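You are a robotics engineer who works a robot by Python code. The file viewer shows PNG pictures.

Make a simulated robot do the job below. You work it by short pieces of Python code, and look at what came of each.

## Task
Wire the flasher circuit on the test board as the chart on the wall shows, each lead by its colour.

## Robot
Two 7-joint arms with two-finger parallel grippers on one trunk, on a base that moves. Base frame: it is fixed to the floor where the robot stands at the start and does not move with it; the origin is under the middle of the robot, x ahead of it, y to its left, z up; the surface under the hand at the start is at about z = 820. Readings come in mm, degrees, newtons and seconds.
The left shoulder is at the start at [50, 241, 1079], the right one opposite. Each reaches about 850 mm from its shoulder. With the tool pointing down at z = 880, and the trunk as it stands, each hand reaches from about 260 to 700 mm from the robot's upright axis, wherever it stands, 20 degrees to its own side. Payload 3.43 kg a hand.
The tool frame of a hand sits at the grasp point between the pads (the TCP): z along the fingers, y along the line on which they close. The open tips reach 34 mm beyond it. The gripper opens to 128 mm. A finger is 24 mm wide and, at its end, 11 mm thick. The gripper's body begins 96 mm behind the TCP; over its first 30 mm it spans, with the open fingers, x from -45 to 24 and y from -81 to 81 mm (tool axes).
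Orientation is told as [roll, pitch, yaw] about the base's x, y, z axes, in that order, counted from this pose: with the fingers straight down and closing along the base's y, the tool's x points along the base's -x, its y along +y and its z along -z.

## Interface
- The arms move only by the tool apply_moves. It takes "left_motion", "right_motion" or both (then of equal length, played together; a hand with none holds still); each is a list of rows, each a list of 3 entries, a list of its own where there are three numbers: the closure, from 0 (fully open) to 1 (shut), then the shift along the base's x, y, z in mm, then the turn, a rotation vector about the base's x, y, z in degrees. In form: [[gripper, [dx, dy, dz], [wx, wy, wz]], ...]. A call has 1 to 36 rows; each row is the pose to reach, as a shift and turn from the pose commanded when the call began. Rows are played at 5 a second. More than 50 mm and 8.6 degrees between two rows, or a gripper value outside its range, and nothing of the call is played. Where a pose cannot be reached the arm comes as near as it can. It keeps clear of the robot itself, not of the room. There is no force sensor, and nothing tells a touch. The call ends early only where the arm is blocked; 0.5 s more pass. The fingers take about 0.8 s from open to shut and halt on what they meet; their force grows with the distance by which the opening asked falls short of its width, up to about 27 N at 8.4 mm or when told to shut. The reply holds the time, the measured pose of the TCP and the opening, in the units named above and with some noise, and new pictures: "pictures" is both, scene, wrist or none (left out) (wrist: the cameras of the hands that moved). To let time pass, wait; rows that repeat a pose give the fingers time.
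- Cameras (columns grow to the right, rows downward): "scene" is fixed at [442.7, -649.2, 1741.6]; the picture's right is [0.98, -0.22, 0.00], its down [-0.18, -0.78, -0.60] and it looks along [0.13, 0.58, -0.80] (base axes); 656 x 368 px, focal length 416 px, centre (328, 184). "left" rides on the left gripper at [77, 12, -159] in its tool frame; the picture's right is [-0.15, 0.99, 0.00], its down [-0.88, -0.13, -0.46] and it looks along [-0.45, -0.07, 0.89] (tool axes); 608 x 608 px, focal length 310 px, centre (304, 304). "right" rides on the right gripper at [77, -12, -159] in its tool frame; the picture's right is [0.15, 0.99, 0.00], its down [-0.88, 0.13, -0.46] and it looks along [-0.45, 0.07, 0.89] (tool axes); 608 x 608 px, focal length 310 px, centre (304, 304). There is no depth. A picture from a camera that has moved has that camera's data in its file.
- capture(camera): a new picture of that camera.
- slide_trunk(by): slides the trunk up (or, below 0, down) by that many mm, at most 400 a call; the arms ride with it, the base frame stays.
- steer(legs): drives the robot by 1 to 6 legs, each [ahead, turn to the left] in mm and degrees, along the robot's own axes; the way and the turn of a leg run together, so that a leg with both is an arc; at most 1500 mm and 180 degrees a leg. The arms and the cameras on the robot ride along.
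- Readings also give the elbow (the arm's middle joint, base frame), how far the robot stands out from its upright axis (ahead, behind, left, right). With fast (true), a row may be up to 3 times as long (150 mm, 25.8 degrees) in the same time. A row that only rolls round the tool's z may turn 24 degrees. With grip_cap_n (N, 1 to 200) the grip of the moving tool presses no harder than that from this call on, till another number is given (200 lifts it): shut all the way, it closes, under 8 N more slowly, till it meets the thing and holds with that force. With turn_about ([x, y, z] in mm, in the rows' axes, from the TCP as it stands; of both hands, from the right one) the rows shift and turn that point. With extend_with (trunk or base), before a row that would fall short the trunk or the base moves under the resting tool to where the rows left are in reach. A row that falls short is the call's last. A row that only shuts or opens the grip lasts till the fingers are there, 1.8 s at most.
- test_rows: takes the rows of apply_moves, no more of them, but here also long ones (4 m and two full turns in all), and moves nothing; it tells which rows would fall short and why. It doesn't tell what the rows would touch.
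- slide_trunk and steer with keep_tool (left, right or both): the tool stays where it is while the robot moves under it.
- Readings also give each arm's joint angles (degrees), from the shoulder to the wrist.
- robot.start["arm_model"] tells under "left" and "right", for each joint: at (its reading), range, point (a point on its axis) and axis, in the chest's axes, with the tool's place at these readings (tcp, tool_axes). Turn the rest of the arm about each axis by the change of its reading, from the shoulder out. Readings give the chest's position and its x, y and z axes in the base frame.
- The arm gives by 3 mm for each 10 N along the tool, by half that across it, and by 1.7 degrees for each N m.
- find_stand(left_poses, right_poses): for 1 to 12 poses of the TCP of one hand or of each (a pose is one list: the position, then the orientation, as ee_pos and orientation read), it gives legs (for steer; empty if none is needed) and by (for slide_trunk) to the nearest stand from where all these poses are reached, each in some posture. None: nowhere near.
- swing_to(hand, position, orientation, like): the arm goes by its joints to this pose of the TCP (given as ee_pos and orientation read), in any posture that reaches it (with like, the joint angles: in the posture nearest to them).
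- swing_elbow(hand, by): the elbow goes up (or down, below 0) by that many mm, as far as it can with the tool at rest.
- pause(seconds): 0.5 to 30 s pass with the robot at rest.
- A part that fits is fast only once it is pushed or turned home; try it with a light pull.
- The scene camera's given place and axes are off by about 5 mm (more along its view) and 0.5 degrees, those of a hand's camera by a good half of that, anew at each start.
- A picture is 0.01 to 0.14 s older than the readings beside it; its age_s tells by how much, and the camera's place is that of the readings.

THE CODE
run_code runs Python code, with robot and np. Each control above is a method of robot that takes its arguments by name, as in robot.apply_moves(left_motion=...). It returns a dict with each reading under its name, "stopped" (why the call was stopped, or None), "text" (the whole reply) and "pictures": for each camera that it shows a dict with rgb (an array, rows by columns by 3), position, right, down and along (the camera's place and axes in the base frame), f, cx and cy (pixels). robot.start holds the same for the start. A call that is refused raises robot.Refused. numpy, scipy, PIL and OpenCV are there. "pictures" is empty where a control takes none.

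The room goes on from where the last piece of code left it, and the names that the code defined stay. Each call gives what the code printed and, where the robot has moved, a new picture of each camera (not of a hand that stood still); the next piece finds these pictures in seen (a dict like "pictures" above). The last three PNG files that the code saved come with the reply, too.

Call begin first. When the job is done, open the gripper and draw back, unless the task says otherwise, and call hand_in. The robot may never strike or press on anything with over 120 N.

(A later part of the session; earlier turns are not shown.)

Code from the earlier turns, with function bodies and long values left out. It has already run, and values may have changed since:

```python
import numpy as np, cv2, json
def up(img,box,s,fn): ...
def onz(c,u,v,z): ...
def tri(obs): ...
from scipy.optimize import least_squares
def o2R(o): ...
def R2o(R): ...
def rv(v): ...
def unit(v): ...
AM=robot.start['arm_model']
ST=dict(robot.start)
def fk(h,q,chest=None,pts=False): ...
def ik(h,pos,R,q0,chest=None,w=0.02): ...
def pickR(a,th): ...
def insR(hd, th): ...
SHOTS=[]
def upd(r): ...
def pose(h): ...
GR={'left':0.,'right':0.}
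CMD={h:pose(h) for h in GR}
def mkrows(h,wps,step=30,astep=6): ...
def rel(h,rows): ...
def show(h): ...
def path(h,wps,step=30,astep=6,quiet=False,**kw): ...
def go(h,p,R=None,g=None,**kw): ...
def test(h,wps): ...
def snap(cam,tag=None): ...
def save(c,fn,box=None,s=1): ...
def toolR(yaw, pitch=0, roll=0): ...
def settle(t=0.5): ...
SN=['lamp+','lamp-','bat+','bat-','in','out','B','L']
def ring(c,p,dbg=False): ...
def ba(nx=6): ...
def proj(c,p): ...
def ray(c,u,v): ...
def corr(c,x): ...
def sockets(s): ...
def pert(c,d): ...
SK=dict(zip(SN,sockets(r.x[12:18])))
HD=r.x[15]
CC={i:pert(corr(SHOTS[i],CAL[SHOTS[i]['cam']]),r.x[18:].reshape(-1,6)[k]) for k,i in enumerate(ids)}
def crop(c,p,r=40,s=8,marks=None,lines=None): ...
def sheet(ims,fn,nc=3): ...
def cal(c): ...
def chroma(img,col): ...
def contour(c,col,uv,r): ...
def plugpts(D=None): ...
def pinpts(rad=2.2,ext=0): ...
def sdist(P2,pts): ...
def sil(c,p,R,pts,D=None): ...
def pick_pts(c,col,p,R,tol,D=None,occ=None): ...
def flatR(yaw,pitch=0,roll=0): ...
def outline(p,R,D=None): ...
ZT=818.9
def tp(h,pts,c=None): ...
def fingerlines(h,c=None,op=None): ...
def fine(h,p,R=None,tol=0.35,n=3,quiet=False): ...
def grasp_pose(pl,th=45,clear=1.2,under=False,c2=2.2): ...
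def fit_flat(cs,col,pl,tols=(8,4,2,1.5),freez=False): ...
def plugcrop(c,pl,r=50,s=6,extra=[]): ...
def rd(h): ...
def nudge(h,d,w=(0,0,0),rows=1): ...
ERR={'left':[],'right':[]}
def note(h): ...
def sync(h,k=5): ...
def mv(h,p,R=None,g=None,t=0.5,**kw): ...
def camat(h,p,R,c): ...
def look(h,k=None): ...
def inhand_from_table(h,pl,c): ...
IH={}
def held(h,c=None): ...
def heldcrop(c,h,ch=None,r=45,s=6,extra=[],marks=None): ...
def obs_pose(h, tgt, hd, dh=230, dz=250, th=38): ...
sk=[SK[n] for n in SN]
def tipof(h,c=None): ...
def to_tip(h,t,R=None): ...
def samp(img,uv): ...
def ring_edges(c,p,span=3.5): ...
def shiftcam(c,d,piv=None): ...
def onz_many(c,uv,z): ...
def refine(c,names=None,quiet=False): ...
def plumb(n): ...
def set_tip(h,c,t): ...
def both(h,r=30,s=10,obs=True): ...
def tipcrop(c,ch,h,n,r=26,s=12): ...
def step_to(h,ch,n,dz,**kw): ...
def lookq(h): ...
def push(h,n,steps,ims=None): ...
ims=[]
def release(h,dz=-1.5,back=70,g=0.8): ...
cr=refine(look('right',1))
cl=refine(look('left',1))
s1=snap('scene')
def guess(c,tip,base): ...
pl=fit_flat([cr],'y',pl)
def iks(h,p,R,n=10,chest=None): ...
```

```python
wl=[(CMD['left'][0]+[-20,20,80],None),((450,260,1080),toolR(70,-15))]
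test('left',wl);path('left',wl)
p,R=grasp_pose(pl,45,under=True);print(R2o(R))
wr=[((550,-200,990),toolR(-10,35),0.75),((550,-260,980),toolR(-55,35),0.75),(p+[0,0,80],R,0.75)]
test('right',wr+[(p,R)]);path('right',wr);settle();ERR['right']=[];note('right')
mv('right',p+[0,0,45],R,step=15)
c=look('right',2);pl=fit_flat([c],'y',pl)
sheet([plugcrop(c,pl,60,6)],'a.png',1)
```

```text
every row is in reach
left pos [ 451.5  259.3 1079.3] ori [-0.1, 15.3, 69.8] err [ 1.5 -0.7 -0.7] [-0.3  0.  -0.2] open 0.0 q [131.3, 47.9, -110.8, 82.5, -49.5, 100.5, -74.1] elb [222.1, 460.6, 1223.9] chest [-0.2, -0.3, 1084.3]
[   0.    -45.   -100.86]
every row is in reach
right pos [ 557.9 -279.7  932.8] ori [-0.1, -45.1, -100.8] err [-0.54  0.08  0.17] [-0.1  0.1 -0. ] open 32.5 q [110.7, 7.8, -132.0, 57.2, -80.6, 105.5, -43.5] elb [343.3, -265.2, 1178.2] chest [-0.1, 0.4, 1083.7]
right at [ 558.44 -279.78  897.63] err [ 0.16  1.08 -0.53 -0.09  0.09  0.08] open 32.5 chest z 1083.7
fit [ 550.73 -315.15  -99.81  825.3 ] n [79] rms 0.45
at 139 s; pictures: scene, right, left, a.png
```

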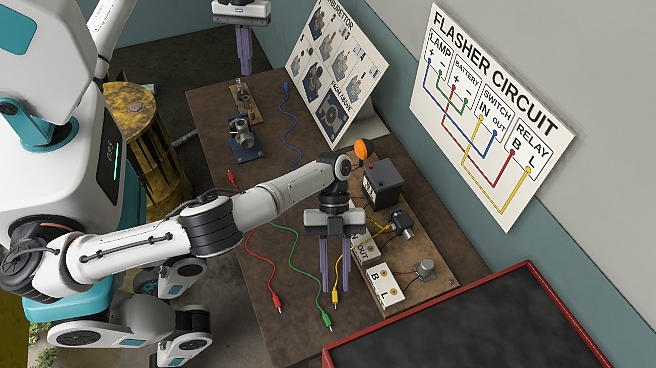

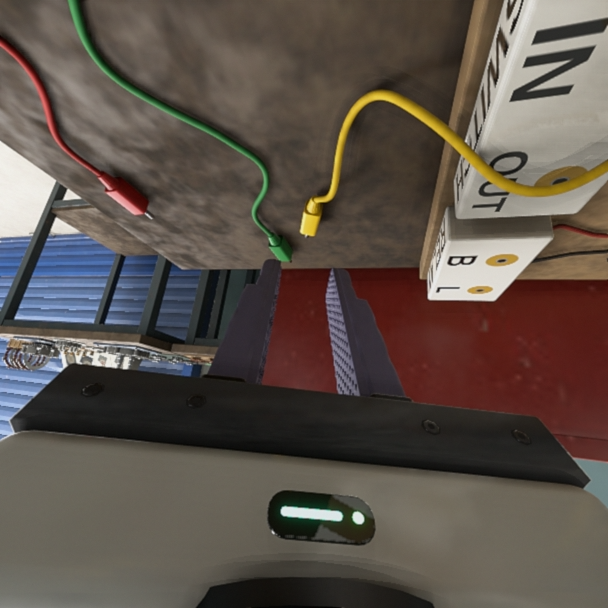

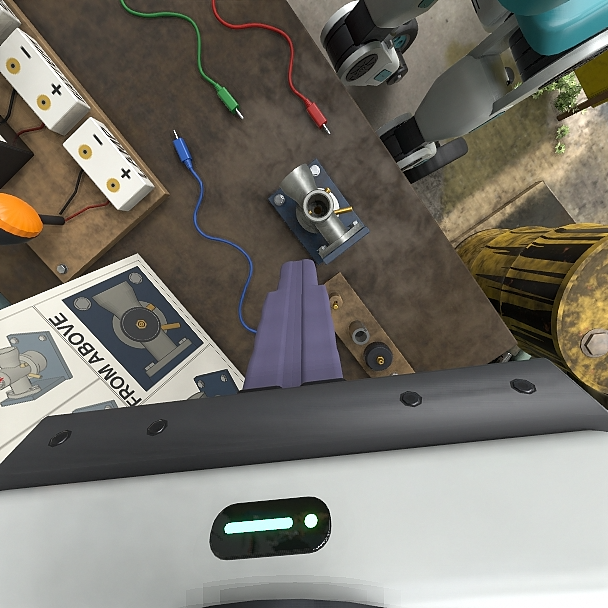

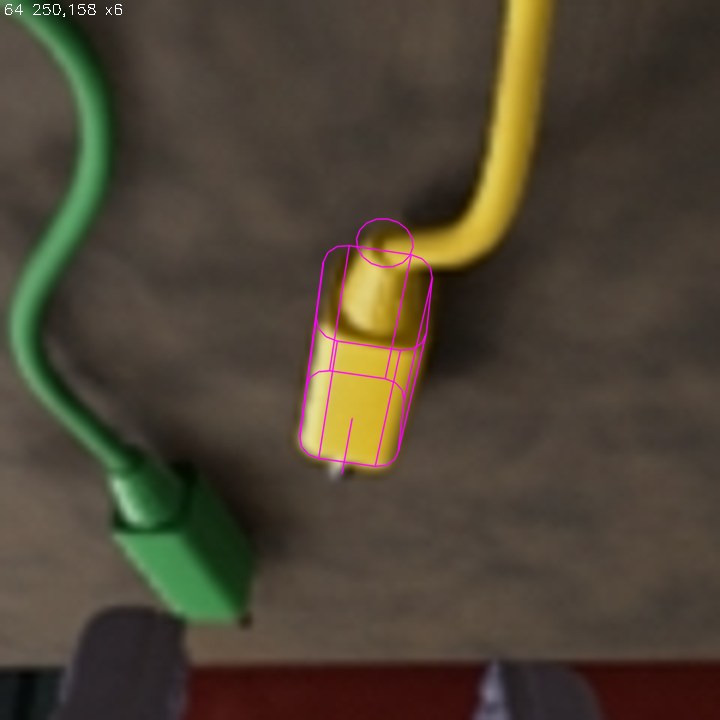

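```python
FREE=[n for n in SN if n!='in']
_refine=refine
def refine(c,names=None,quiet=False): return _refine(c,names or FREE,quiet)
cr2=refine(CC[61]);c=refine(c,['B','L'])
pl=fit_flat([cr2,c],'y',pl);fit_flat([cr2,c],'y',pl,freez=True)
p,R=grasp_pose(pl,45,under=True)
mv('right',p+[0,0,25],R,step=10);mv('right',p+[0,0,10],R,step=10)
c1=look('right',3);c1r=refine(c1,['B','L']);fit_flat([c1],'y',pl);fit_flat([c1r,cr2],'y',pl)
sheet([plugcrop(c1,pl,45,7,extra=fingerlines('right',{'pose':{'right':c1['hand']}})),plugcrop(c1r,pl,45,7)],'a.png',2)
print(c1r['hand'][0]-CMD['right'][0])
```

```text
right 61 shift [-0.78 -1.35 -0.78 -0.11  0.4  -0.2  -0.16] {'lamp+': 37, 'lamp-': 28, 'bat+': 39, 'bat-': 40, 'out': 31, 'B': 36, 'L': 28} rms 0.34
right 64 shift [ 0.47  1.6  -0.97  0.05  0.01 -0.02 -0.13] {'B': 40, 'L': 40} rms 0.14
fit [ 551.61 -313.76 -101.86  825.3 ] n [188, 52] rms 0.50
fit [ 551.27 -313.24 -100.1   826.22] n [192, 70] rms 0.32
right at [ 558.74 -279.77  877.63] err [-0.14 -0.33  0.97 -0.1   0.02  0.06] open 32.5 chest z 1083.7
right at [ 558.74 -279.77  862.63] err [ 0.26 -1.13  1.37 -0.1   0.02  0.06] open 32.5 chest z 1083.7
right 65 shift [-0.21  1.62 -0.29  0.1   0.14  0.05 -0.07] {'B': 38, 'L': 29} rms 0.24
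fit [ 551.44 -313.82 -100.45  825.3 ] n [61] rms 0.59
fit [ 551.63 -313.77 -101.7   825.3 ] n [36, 189] rms 0.44
[-0.12  1.5   0.32]
at 142 s; pictures: scene, right, a.png
```

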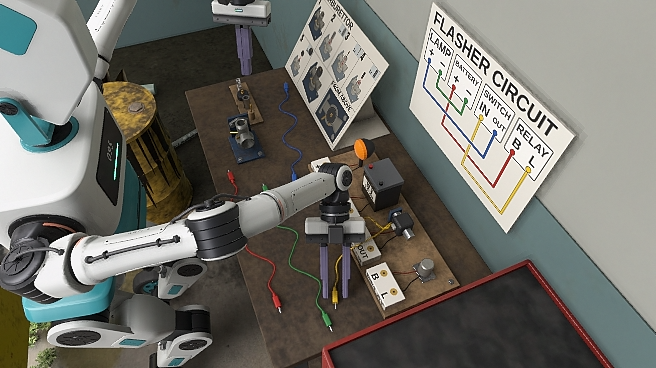

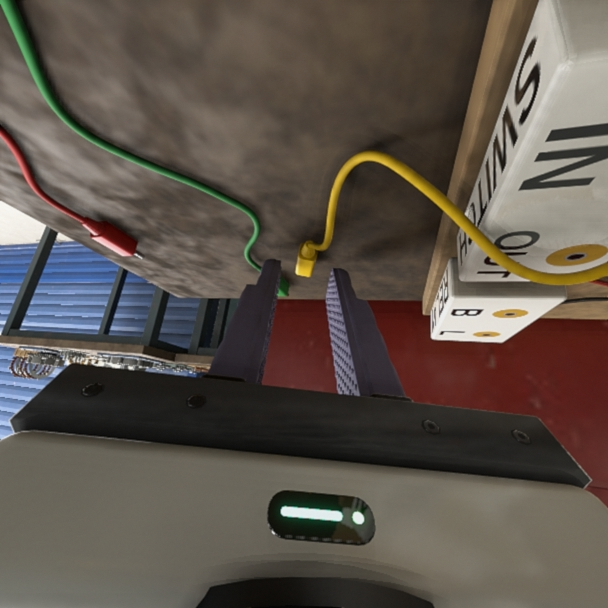

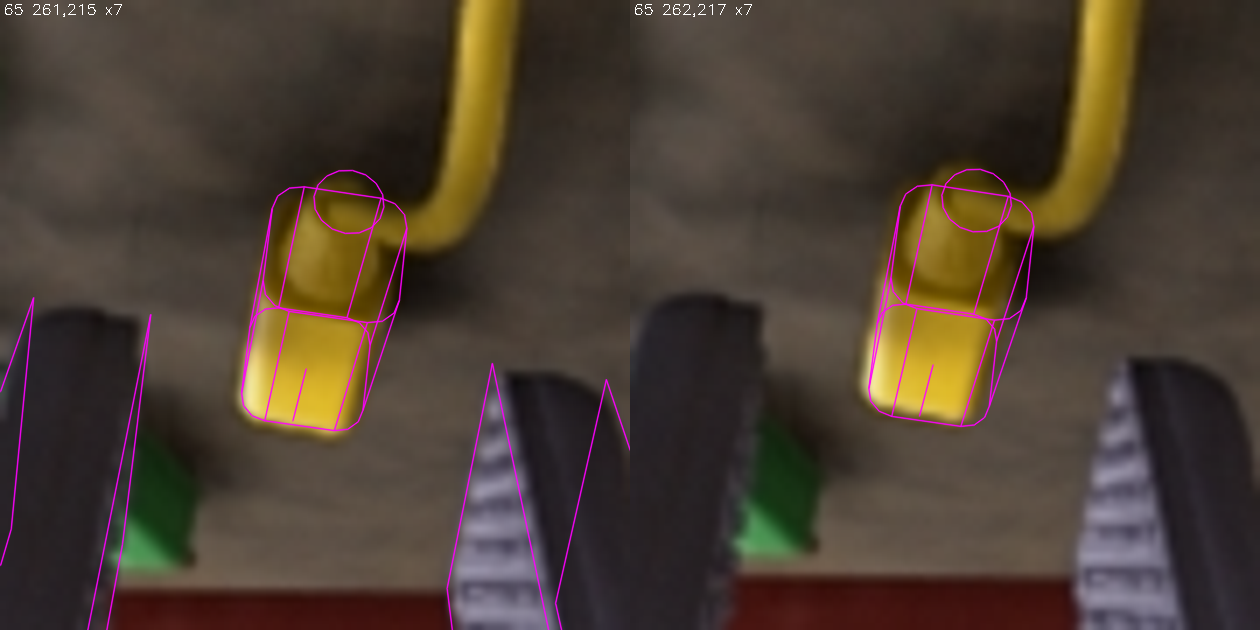

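```python
pl=np.array([551.3,-314.3,825.3,-100.4,0,0]);p,R=grasp_pose(pl,45,under=True);p[2]-=0.4
mv('right',p+[0,0,3],R,step=5);mv('right',p,R,step=3)
c1=look('right',4);c1=refine(c1,['B','L','out'])
pl0=pl.copy();pl0[1]=-313.6
IH['right']=inhand_from_table('right',pl0,c1);print(IH['right'][0])
IH['right'][0][1]=0
mv('right',p,R,g=1.0);c2=look('right')
mv('right',p+[0,0,30],R,step=10);c3=look('right')
sheet([heldcrop(c,'right',r=35,s=8) for c in(c1,c2,c3)],'a.png')
```

```text
right at [ 557.57 -280.14  855.23] err [-0.27  0.64  0.77  0.01  0.07 -0.07] open 32.5 chest z 1083.7
right at [ 557.57 -280.14  852.23] err [-0.37 -0.76 -0.33 -0.   -0.    0.  ] open 32.5 chest z 1083.7
right 66 shift [-0.42  1.96  0.22  0.05  0.32  0.03 -0.05] {'B': 36, 'L': 23, 'out': 26} rms 0.37
[-5.36  0.84 44.78]
right at [ 557.57 -280.14  852.23] err [-0.37 -0.86 -0.23 -0.09  0.09  0.03] open 10.7 chest z 1083.7
right at [ 557.57 -280.14  882.23] err [-1.37  0.14 -0.23 -0.09  0.09 -0.07] open 10.7 chest z 1083.7
at 147 s; pictures: scene, right, a.png
```

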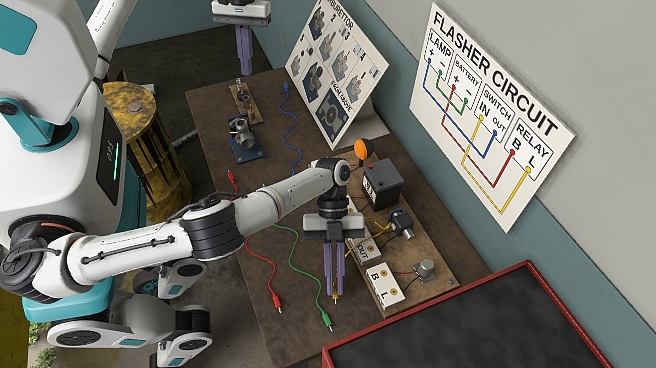

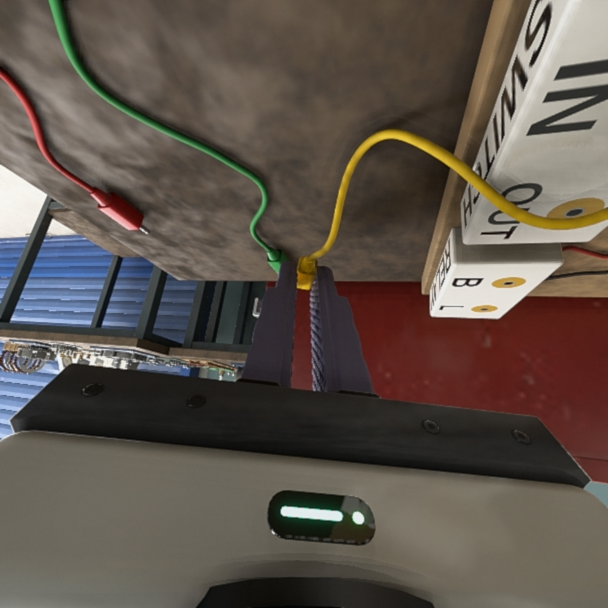

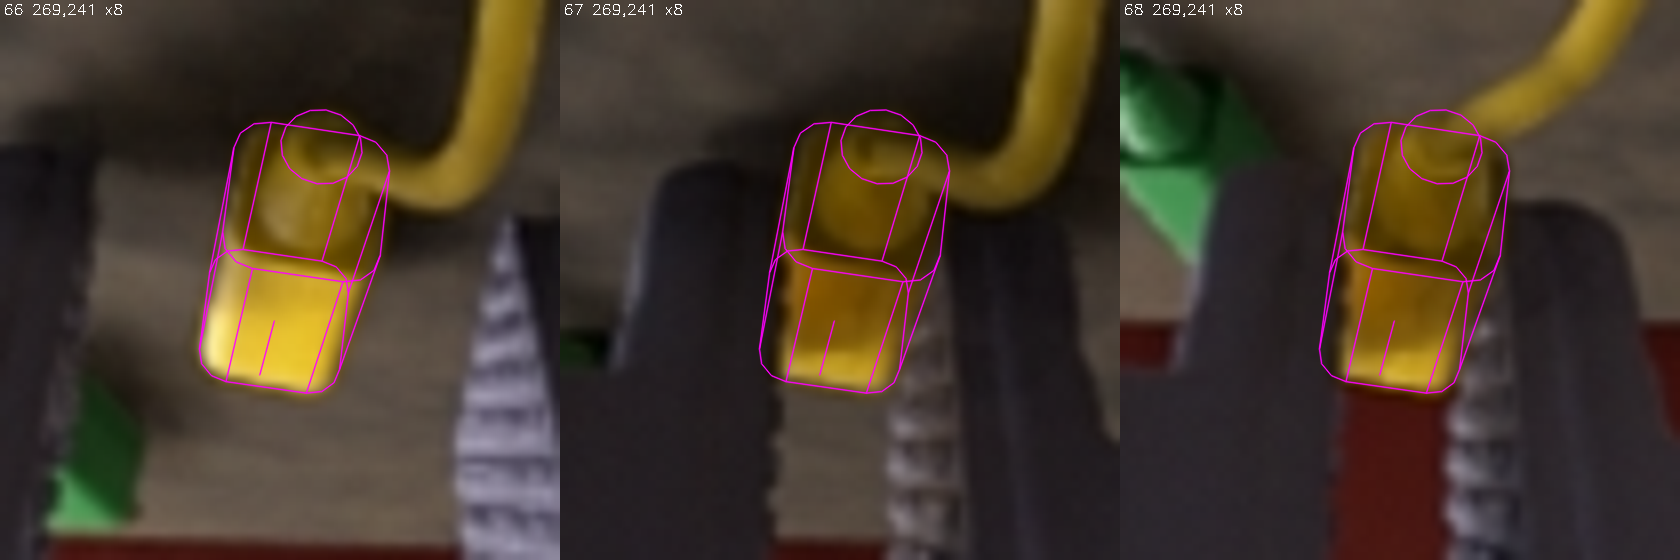

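```python
ex=np.array([np.cos(np.radians(HD)),np.sin(np.radians(HD)),0]);ey=np.array([-ex[1],ex[0],0])
def bxy(p): d=np.array(p)-SK['L'];return np.array([d@ex,d@ey,p[2]])
def plane_line(c,a,b):
    o,d1=ray(c,*a);_,d2=ray(c,*b);n=unit(np.cross(d1,d2));return o,n
def chestlines(y,z,x0=-190,x1=230):
    f=lambda x,y,z:np.r_[(SK['L']+ex*x+ey*y)[:2],z]
    return [[f(x,y,z) for x in np.linspace(x0,x1,12)]]
ims=[]
for i in(0,2,20,18):
    c=cal(SHOTS[i]);a=c['rgb'].copy()
    for (y,z,colr) in[(-80,950,(0,255,255)),(-80,980,(0,255,0))]:
        cv2.polylines(a,[np.round(proj(c,np.array(chestlines(y,z)[0]))).astype(np.int32)],False,colr,1)
    ims.append(a)
sheet(ims,'a.png',2)
```

```text
at 147 s; pictures: a.png
```

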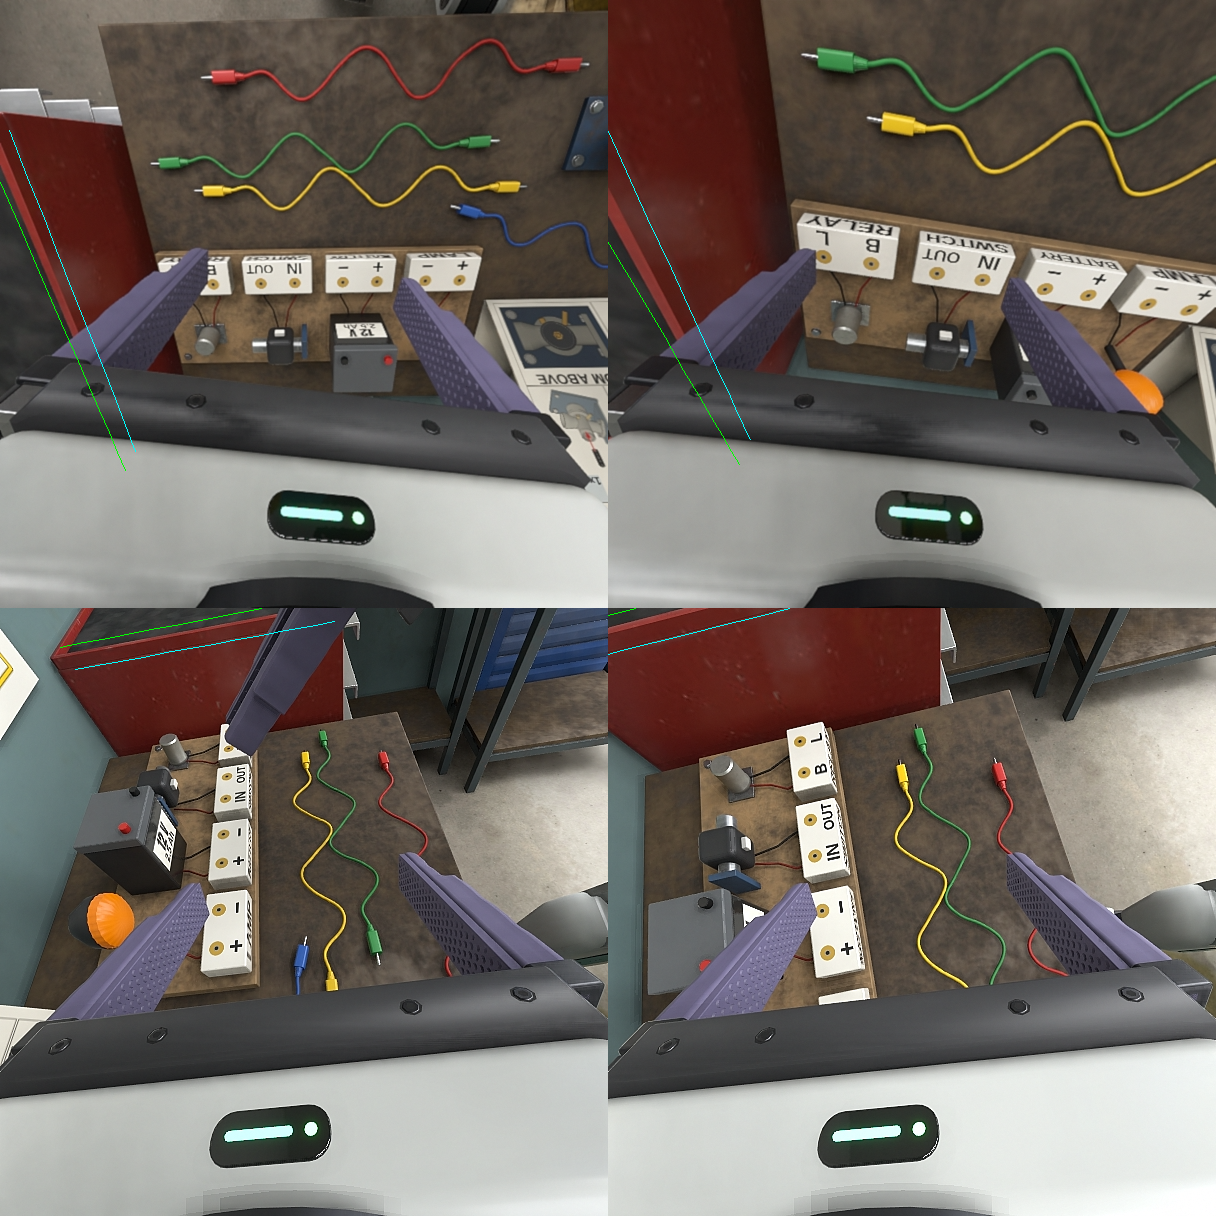

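```python
obs=[(2,(0,188)),(2,(75,333)),(20,(55,50)),(20,(262,9)),(0,(6,146)),(0,(79,334)),(18,(5,32)),(18,(130,2))]
def f(x):
    o=np.r_[(SK['L']+ey*x[0])[:2],x[1]];d=rv([0,0,x[2]])@ex;res=[]
    for i,uv in obs:
        p,r=ray(cal(SHOTS[i]),*uv);res.append((p-o)@unit(np.cross(r,d)))
    return res
r=least_squares(f,[-80,960,0]);print(r.x,r.fun)
CH_Y,CH_Z=r.x[:2]
def handpts(h,p,R):
    P_=[(x,y,z) for x in(-45,24) for y in(-81,81) for z in(-96,-126,-160)]+[(x,y,z) for x in(-55,55) for y in(-55,55) for z in(-180,-270)]+[(100,y,z) for y in(-35,35) for z in(-140,-185)]
    return p+np.array(P_,float)@R.T
def chest_clear(h,p,R):
    q=np.array([bxy(x) for x in handpts(h,p,R)]);return np.max(np.c_[q[:,1]-CH_Y,q[:,2]-CH_Z],1).min()
for hd in(9.5,0,-5,-10,-15):
    R=toolR(hd+180,-45);p=to_tip('right',SK['L']-[0,0,16],R);print(hd,p,round(chest_clear('right',p,R)),ik('right',p,R,[100,40,-110,100,-110,60,30]))
```

```text
[-73.08 968.83   0.58] [ 1.43  2.26  2.05  3.23 -2.06  2.17 -3.46 -5.38]
9.5 [ 652.52 -335.5   892.27] -8 (array([  63.42,   56.65,  -57.11,   91.23, -120.53,   57.98,   22.98]), np.float64(0.01986717947328408))
0 [ 652.13 -330.9   892.27] 8 (array([  64.55,   54.3 ,  -59.06,   94.06, -130.57,   63.62,   38.41]), np.float64(0.02207945047818964))
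-5 [ 652.24 -328.47  892.27] 14 (array([  72.44,   54.5 ,  -70.29,   94.71, -132.13,   63.83,   49.03]), np.float64(0.06898493787897163))
-10 [ 652.56 -326.06  892.27] 23 (array([  67.11,   50.8 ,  -62.54,   94.79, -138.21,   70.83,   52.19]), np.float64(0.0444370871928561))
-15 [ 653.08 -323.68  892.27] 32 (array([  69.49,   48.93,  -65.72,   94.29, -140.56,   74.23,   58.73]), np.float64(0.023262836479829515))
at 147 s; pictures: none, as the robot has not moved
```

```python
RL=toolR(-12+180,-45)
wr=[((562,-280,935),toolR(-108,35)),((575,-285,965),toolR(-135,5)),((595,-295,965),toolR(-165,-25)),(to_tip('right',SK['L']+[-35,15,45],toolR(-178,-45)),toolR(-178,-45))]
print([round(chest_clear('right',p,R)) for g,p,R in mkrows('right',wr,20,10)])
test('right',wr)
path('right',wr,step=15,astep=5);settle();ERR['right']=[];note('right')
p,R=obs_pose('left',SK['L'],-80,380,255,50);print(p)
wl=[(p+[-50,40,70],toolR(95,-40)),(p,R)]
test('left',wl);path('left',wl);settle();ERR['left']=[];note('left')
cl=refine(look('left',1));cr=refine(look('right',1))
sheet([heldcrop(cl,'right',cr,r=45,s=8,marks=sk),heldcrop(cr,'right',r=45,s=8,marks=sk)],'a.png',2)
```

```text
[140, 131, 121, 105, 89, 91, 95, 90, 93, 89, 82, 74, 64, 51, 36, 30]
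every row is in reach
right pos [ 617.6 -315.9  952.7] ori [0.0, 45.1, -178.0] err [ 0.45  0.97 -0.57] [ 0.  -0.1 -0. ] open 10.7 q [121.1, 57.9, -123.7, 103.4, -111.7, 47.5, 54.3] elb [210.4, -493.5, 1165.3] chest [0.5, 0.8, 1084.0]
[638.69 -23.65 955.51]
every row is in reach
left pos [638.3 -23.4 957.2] ori [-0.3, 49.8, 99.7] err [-0.39  0.25  1.69] [ 0.2 -0.2 -0.1] open 0.0 q [98.5, 16.3, -103.2, 52.6, -35.3, 54.7, -60.2] elb [352.8, 307.9, 1123.8] chest [0.1, -0.6, 1082.2]
left 69 shift [-0.25 -0.02 -1.23 -0.02  0.03  0.06  0.05] {'bat-': 21, 'out': 21, 'B': 39, 'L': 40} rms 0.11
right 70 shift [-0.63 -1.13  0.29  0.09  0.02 -0.08 -0.1 ] {'bat-': 40, 'out': 40, 'B': 40} rms 0.06
at 157 s; pictures: scene, right, left, a.png
```

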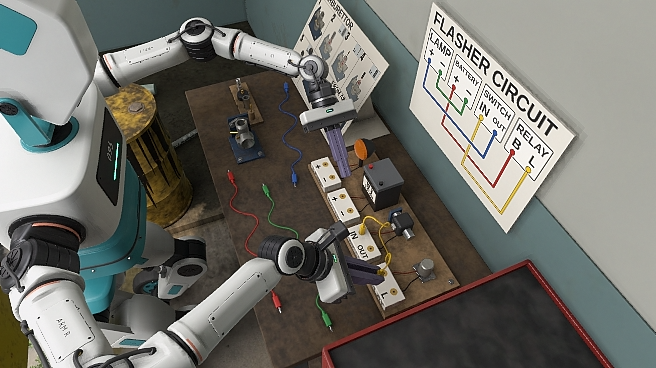

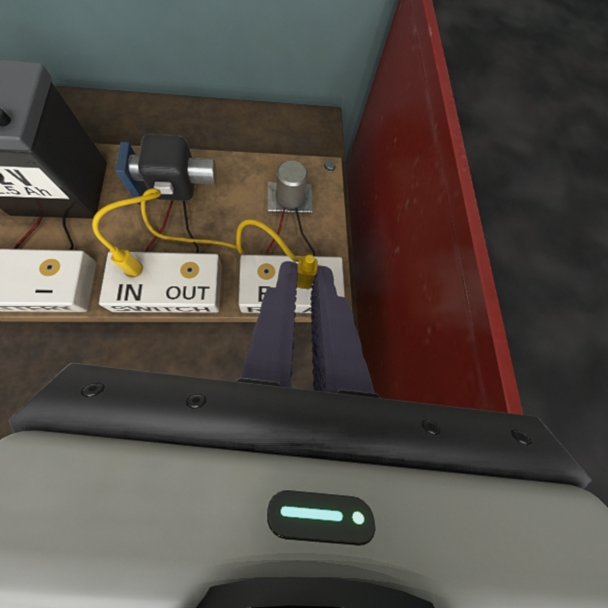

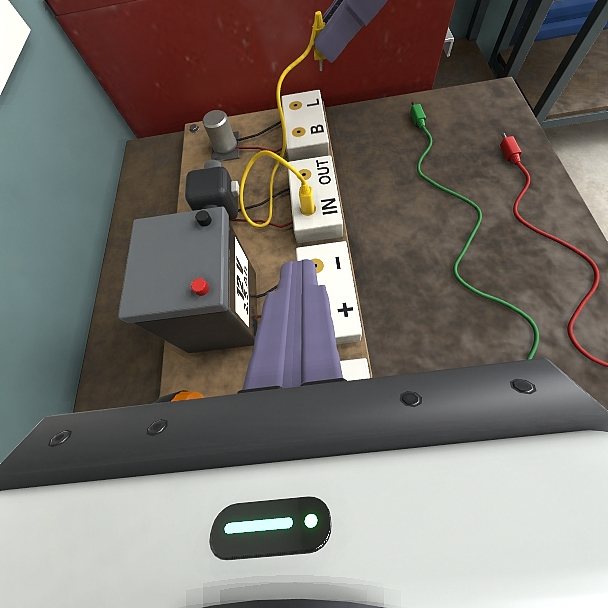

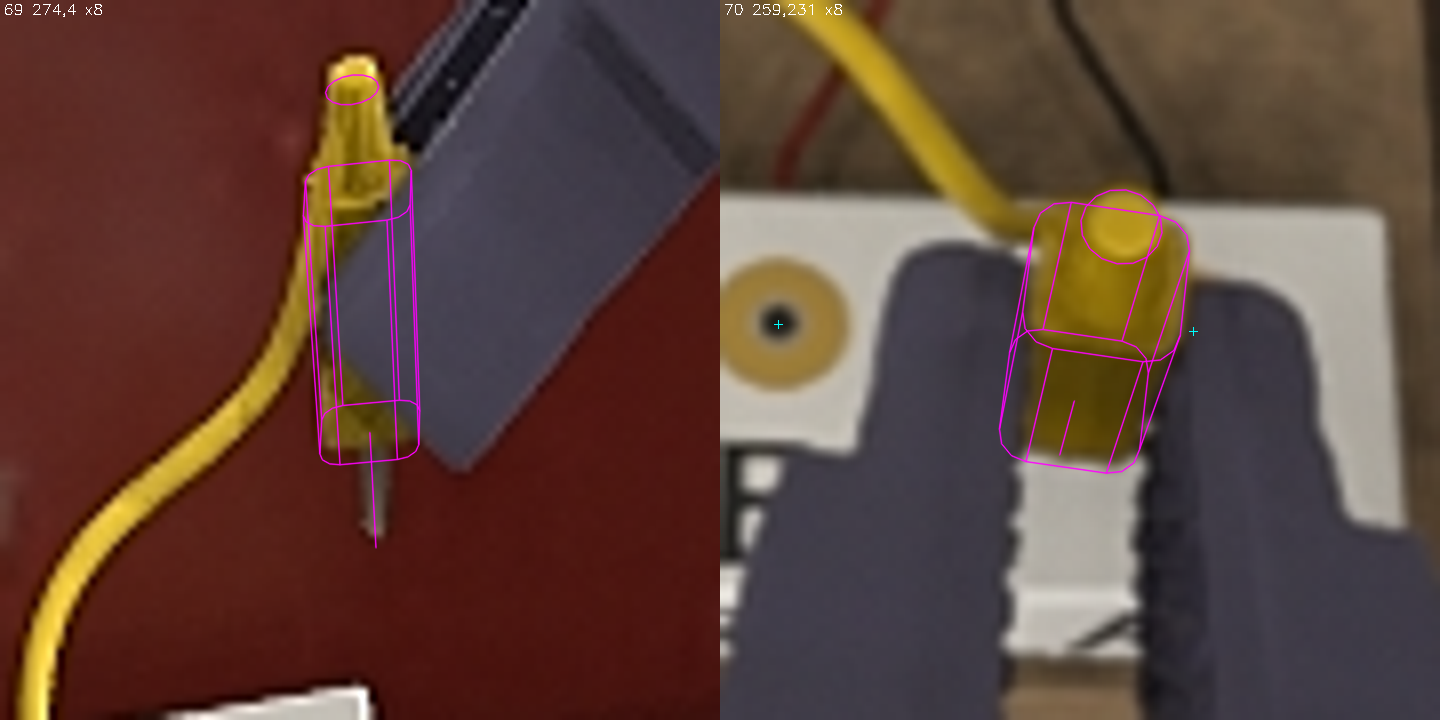

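```python
IH['right']=(IH['right'][0]-IH['right'][1][:,0]*1.4,IH['right'][1])
def adopt(h,c):
    # take the camera-refined hand position as the commanded one
    d=c['hand'][0]-CMD[h][0];CMD[h]=(CMD[h][0]+d,CMD[h][1]);ERR[h]=[];return d
print(adopt('right',cr))
wr=[(to_tip('right',SK['L']+[-10,5,35],RL),RL),(to_tip('right',SK['L']+[0,0,8],RL),RL)]
print([round(chest_clear('right',p,R)) for g,p,R in mkrows('right',wr,10,4)])
path('right',wr,step=10,astep=4);settle();note('right')
cr=lookq('right');cl=refine(look('left',1));print(tipof('right',cr)-SK['L'])
sheet([heldcrop(cl,'right',cr,r=36,s=10,marks=sk),heldcrop(cr,'right',r=36,s=10,marks=sk)],'a.png',2)
```

```text
[-0.28 -0.06 -0.28]
[35, 40, 45, 51, 49, 40, 31]
right pos [ 654.6 -324.4  915.4] ori [-0.2, 44.7, 168.3] err [1.86 0.7  0.53] [0.2 0.3 0.4] open 10.7 q [113.2, 48.5, -122.8, 94.5, -119.8, 52.0, 72.6] elb [257.0, -465.4, 1160.5] chest [0.3, -0.6, 1082.1]
left 72 shift [-0.28  0.34 -0.9   0.07  0.05  0.04  0.02] {'bat-': 22, 'out': 22, 'B': 37, 'L': 34} rms 0.11
[ 0.08 -0.54  8.34]
at 159 s; pictures: scene, right, a.png
```

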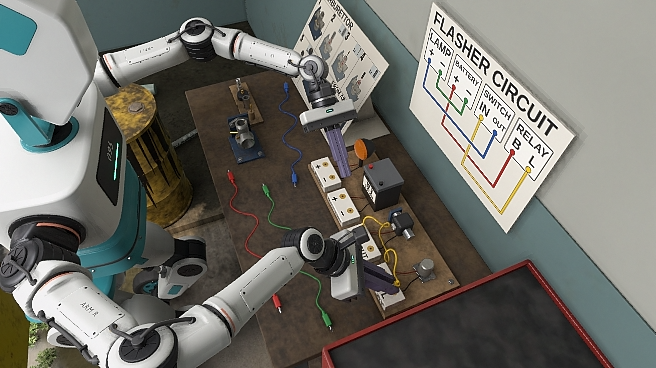

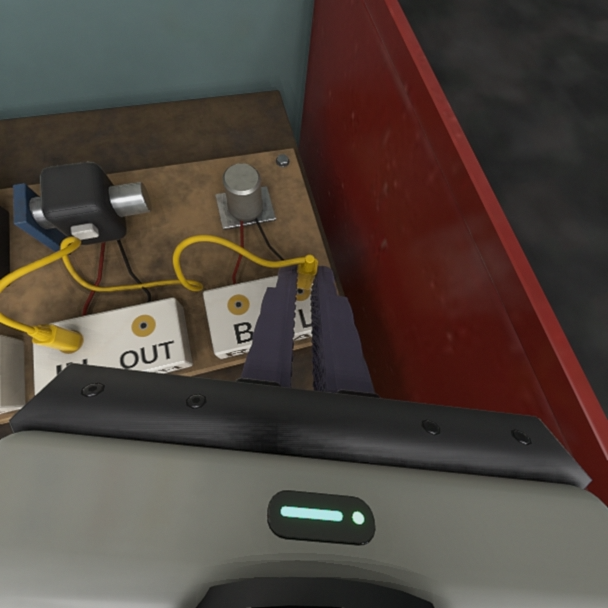

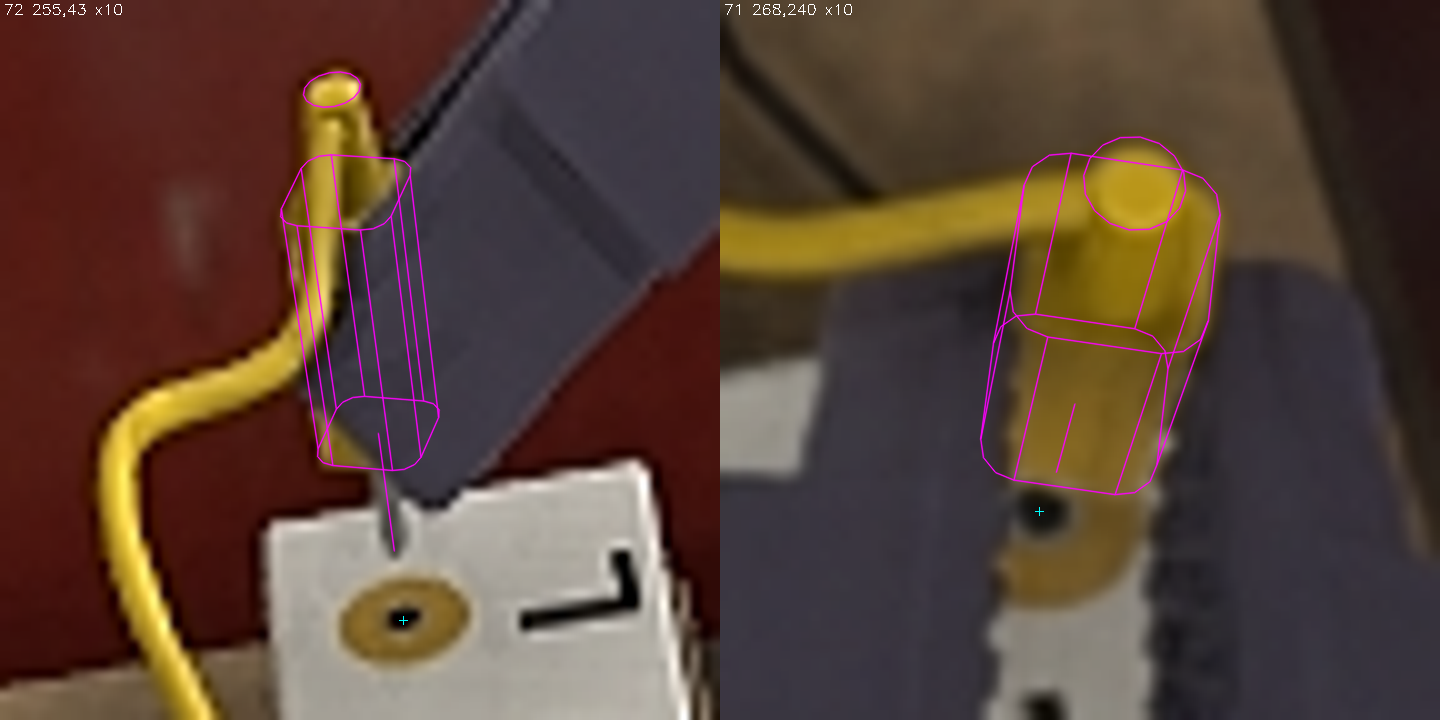

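```python
step_to('right',cr,'L',2,step=3)
cr=lookq('right');cl=refine(look('left',1));e=tipof('right',cr)-SK['L'];print(e)
ims=[tipcrop(cl,cr,'right','L',22,12),tipcrop(cr,cr,'right','L',22,12)]
if np.hypot(*e[:2])<1.0:
    mv('right',CMD['right'][0]+[-e[0],-e[1],-1]);mv('right',CMD['right'][0]+[0,0,-5],step=1.5)
    cr=lookq('right');cl=refine(look('left',1));print(tipof('right',cr)-SK['L'])
    ims+=[tipcrop(cl,cr,'right','L',22,12),tipcrop(cr,cr,'right','L',22,12)]
sheet(ims,'a.png',2)
```

```text
move [-0.08  0.54 -6.34]
right at [ 652.67 -324.56  908.54] err [ 1.73  0.96 -0.04  0.2   0.26  0.44] open 10.7 chest z 1082.1
left 74 shift [-0.3   0.28 -1.16  0.03  0.02  0.04  0.05] {'bat-': 22, 'out': 21, 'B': 38, 'L': 24} rms 0.12
[0.36 0.17 2.15]
right at [ 652.31 -324.73  907.54] err [ 0.69 -1.87  0.26  0.2   0.26  0.44] open 10.7 chest z 1082.1
right at [ 652.31 -324.73  902.54] err [ 1.19 -0.27  0.26  0.07 -0.01  0.37] open 10.7 chest z 1082.1
left 76 shift [-0.46  0.38 -0.85  0.06  0.01  0.03  0.03] {'bat-': 21, 'out': 21, 'B': 32} rms 0.11
[ 0.2   0.02 -3.15]
at 163 s; pictures: scene, right, a.png
```

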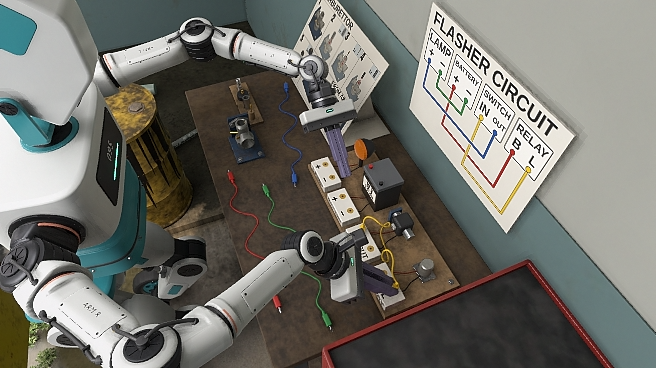

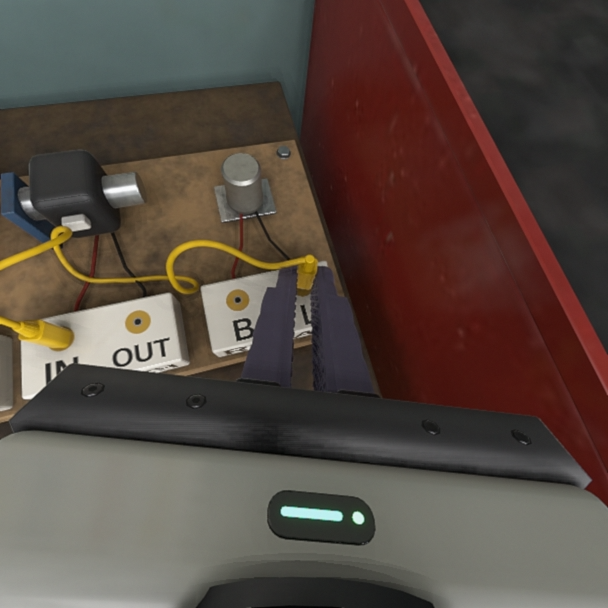

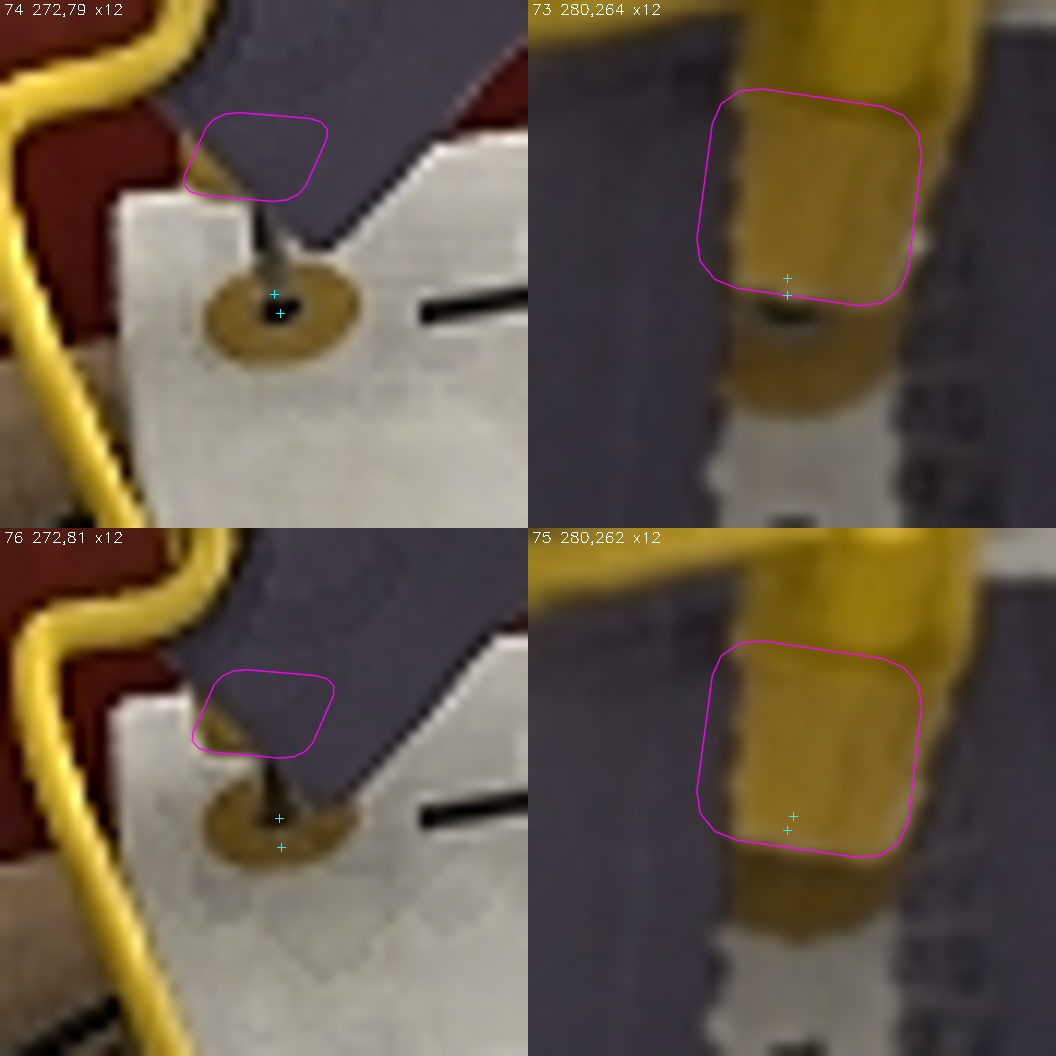

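```python
def push(h,n,steps,ims=None,obs=False):
    o='left' if h=='right' else 'right'
    for dz in steps:
        go(h,CMD[h][0]+[0,0,dz],step=1.5,quiet=True);settle(0.5)
        c=lookq(h);print('cmd tip',tipof(h)-SK[n],'seen',tipof(h,c)-SK[n],'read',pose(h)[0]-CMD[h][0],'open',ST[h+'_opening'])
        if ims is not None:
            cc=refine(look(o,1),quiet=True) if obs else c
            ims.append(crop(cc,SK[n]+[0,0,12],28,8,marks=[SK[n]],lines=[outline(*held(h,c))[0],outline(*held(h,c))[2]]))
    return c
FREE.remove('L')
ims=[];cr=push('right','L',[-4,-4,-3,-2.5,-2,-1.5],ims,True)
sheet(ims,'a.png',3)
```

```text
cmd tip [-0.44  0.37 -8.34] seen [ 0.26  0.08 -6.  ] read [-0.21 -0.57  2.06] open 10.7
cmd tip [ -0.44   0.37 -12.34] seen [ 0.3   0.07 -8.13] read [1.59 0.23 4.26] open 10.7
cmd tip [ -0.44   0.37 -15.34] seen [ 0.37  0.08 -9.17] read [0.29 0.03 6.66] open 10.7
SHORT time_s: 167.5
left_ee_pos: [637.4, -23.3, 957.8]
left_orientation: [0.1, 50.3, 99.8]
left_opening: 0.0
left_joint angles: [98.1, 16.5, -102.9, 52.6, -35.1, 54.6, -60.5]
left_elbow: [350.2, 306.1, 1121.0]
right_ee_pos: [651.4, -324.8, 897.4]
right_orientation: [0.0, 45.6, 168.2]
right_opening: 10.7
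right_joint angles: [110.4, 48.5, -122.8, 94.9, -124.2, 51.0, 76.0]
right_elbow: [258.9, -461.0, 1145.9]
right joints allow a turn about the tool's z of: [110.0, -260.0]
trunk travel left (down, up): [-254.0, 147.0]
robot x, y, heading: [0.5, -3.2, -0.1]
stands out: [691.0, 280.0, 380.0, 535.0]
chest position: [-1.7, 0.6, 1082.1]
chest axes: [[1.0, -0.0001, 0.0015], [0.0001, 1.0, -0.0005], [-0.0015, 0.0005, 1.0]]
Traceback (most recent call last):
  File "code42", line 12, in <module>
    ims=[];cr=push('right','L',[-4,-4,-3,-2.5,-2,-1.5],ims,True)
              ~~~~^^^^^^^^^^^^^^^^^^^^^^^^^^^^^^^^^^^^^^^^^^^^^^
  File "code42", line 5, in push
    go(h,CMD[h][0]+[0,0,dz],step=1.5,quiet=True);settle(0.5)
    ~~^^^^^^^^^^^^^^^^^^^^^^^^^^^^^^^^^^^^^^^^^^
  File "code4", line 41, in go
    return path(h,[(p,R,GR[h] if g is None else g)],**kw)
  File "code4", line 36, in path
    print('SHORT',r['text']);CMD[h]=(p,R);raise RuntimeError('short')
                                          ^^^^^^^^^^^^^^^^^^^^^^^^^^^
RuntimeError: short
at 167 s; pictures: scene, right
```

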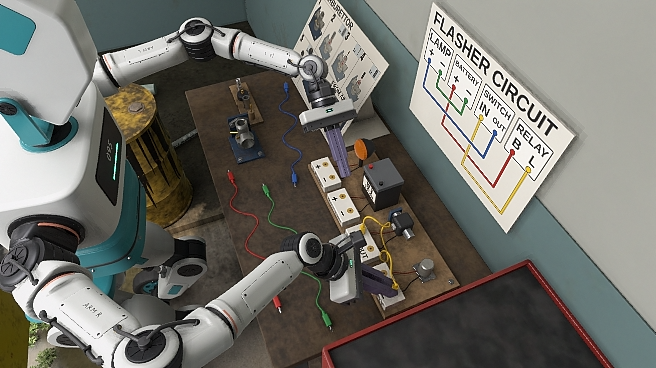

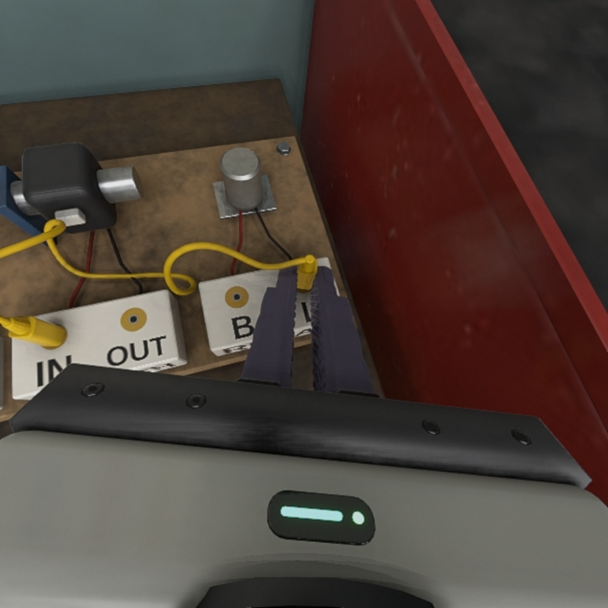

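```python
CMD['right']=(np.array([652.31,-324.73,889.04]),RL)
def path(h,wps,step=30,astep=6,quiet=False,lim=8,**kw):
    rows=mkrows(h,wps,step,astep)
    while rows:
        ch,rows=rows[:36],rows[36:]
        r=upd(robot.apply_moves(**{h+'_motion':rel(h,ch)},pictures='none',**kw))
        GR[h]=ch[-1][0];CMD[h]=(ch[-1][1],ch[-1][2])
        p,R=pose(h)
        if r['stopped']: CMD[h]=(p,R);raise RuntimeError('stopped')
        if np.linalg.norm(p-ch[-1][1])>lim: print('LAG',r['text']);raise RuntimeError('lag')
    if not quiet: show(h)
    return r
settle()
cr=lookq('right');cl=refine(look('left',1));print(tipof('right')-SK['L'],tipof('right',cr)-SK['L'],pose('right')[0]-CMD['right'][0])
sheet([heldcrop(cl,'right',cr,r=36,s=10,marks=sk),heldcrop(cr,'right',r=36,s=10,marks=sk)],'a.png',2)
s1=snap('scene');save(s1,'b.png',(290,200,440,350),5)
```

```text
left 84 shift [-0.74  0.51 -0.74  0.03  0.01  0.03  0.11] {'bat-': 21, 'out': 21, 'B': 25} rms 0.14
[ -0.43   0.37 -17.83] [  0.33   0.09 -12.19] [0.49 0.13 5.26]
at 168 s; pictures: scene, a.png, b.png
```

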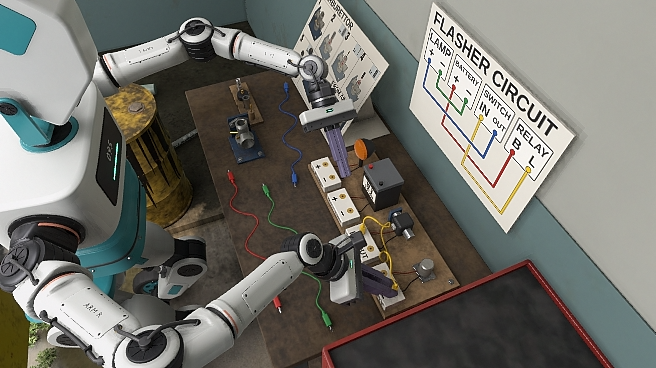

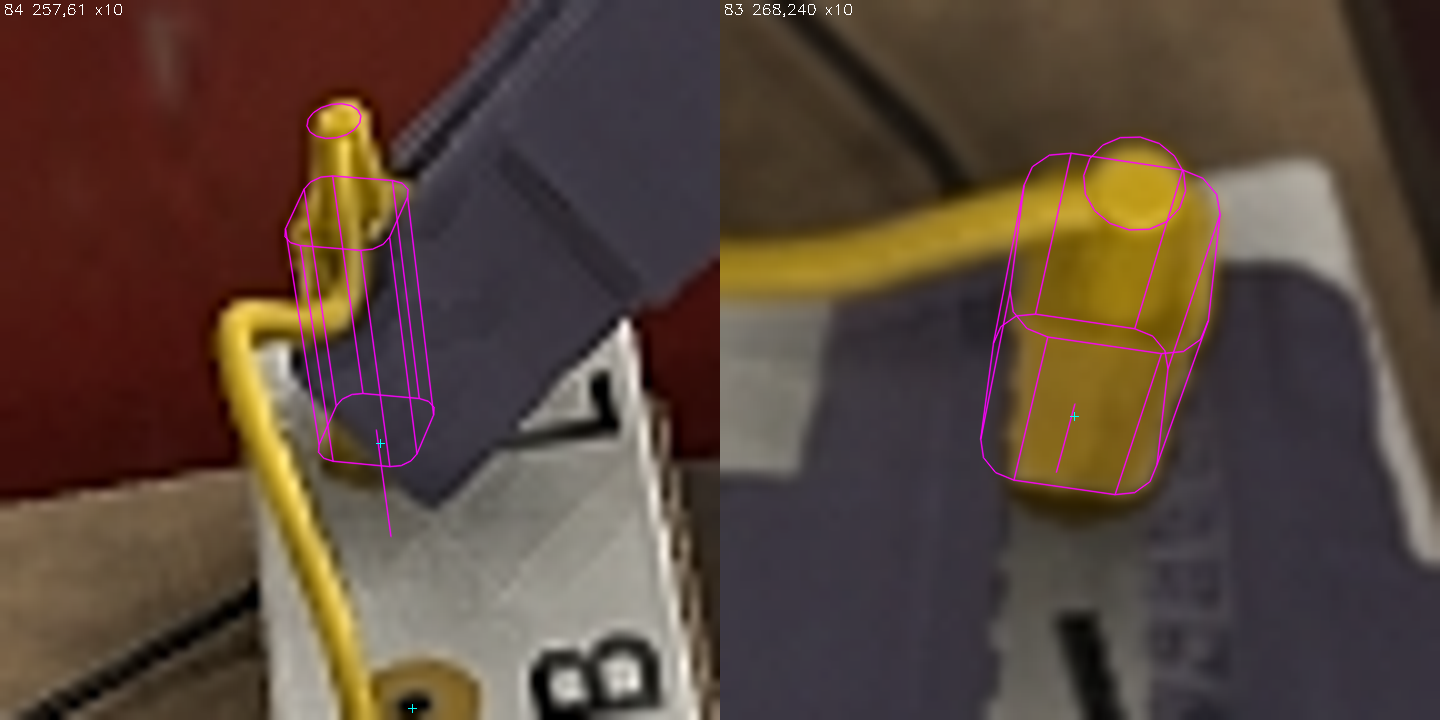

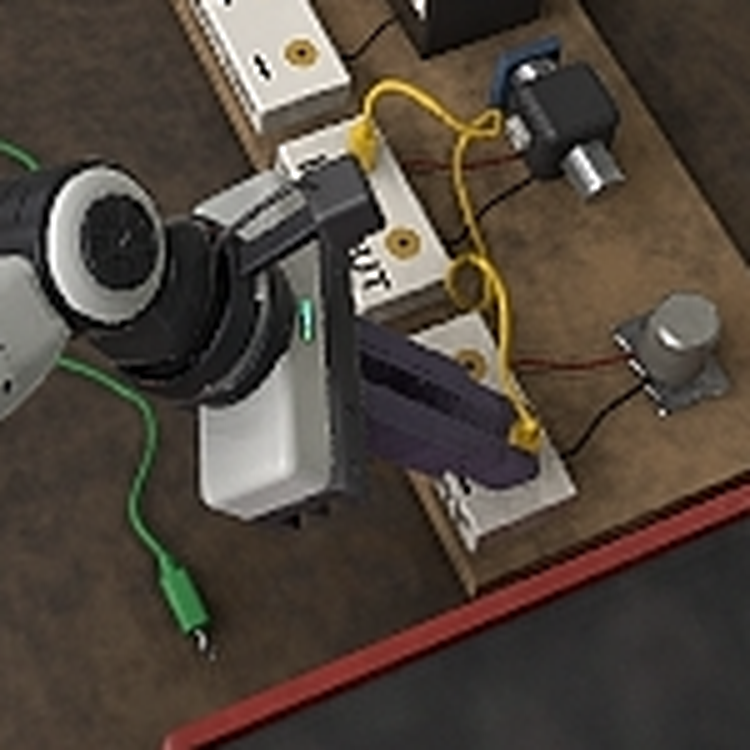

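```python
def push(h,n,steps,ims=None,obs=False):
    o='left' if h=='right' else 'right'
    for dz in steps:
        go(h,CMD[h][0]+[0,0,dz],step=1.5,quiet=True,lim=12);settle(0.5)
        c=lookq(h);print('cmd tip',tipof(h)-SK[n],'seen',tipof(h,c)-SK[n],'read',pose(h)[0]-CMD[h][0],'open',ST[h+'_opening'])
        if ims is not None:
            cc=refine(look(o,1),quiet=True) if obs else c
            ims.append(crop(cc,SK[n]+[0,0,12],28,8,marks=[SK[n]],lines=[outline(*held(h,c))[0],outline(*held(h,c))[2]]))
    return c
ims=[];cr=push('right','L',[-2,-1.5,-1.2,7.5,2],ims,True)
sheet(ims,'a.png',3)
```

```text
cmd tip [ -0.43   0.37 -19.83] seen [  0.35   0.1  -13.92] read [-0.01 -0.37  6.36] open 10.7
cmd tip [ -0.43   0.37 -21.33] seen [  0.31   0.1  -13.93] read [-0.11 -0.37  7.76] open 10.7
cmd tip [ -0.43   0.37 -22.53] seen [  0.3    0.1  -14.03] read [-0.31 -0.37  8.86] open 10.7
cmd tip [ -0.43   0.37 -15.03] seen [  0.26   0.07 -13.74] read [ 0.09 -0.37  1.56] open 10.7
cmd tip [ -0.43   0.37 -13.03] seen [  0.14  -0.   -13.34] read [ 0.29 -0.47 -0.34] open 10.7
at 174 s; pictures: scene, a.png
```

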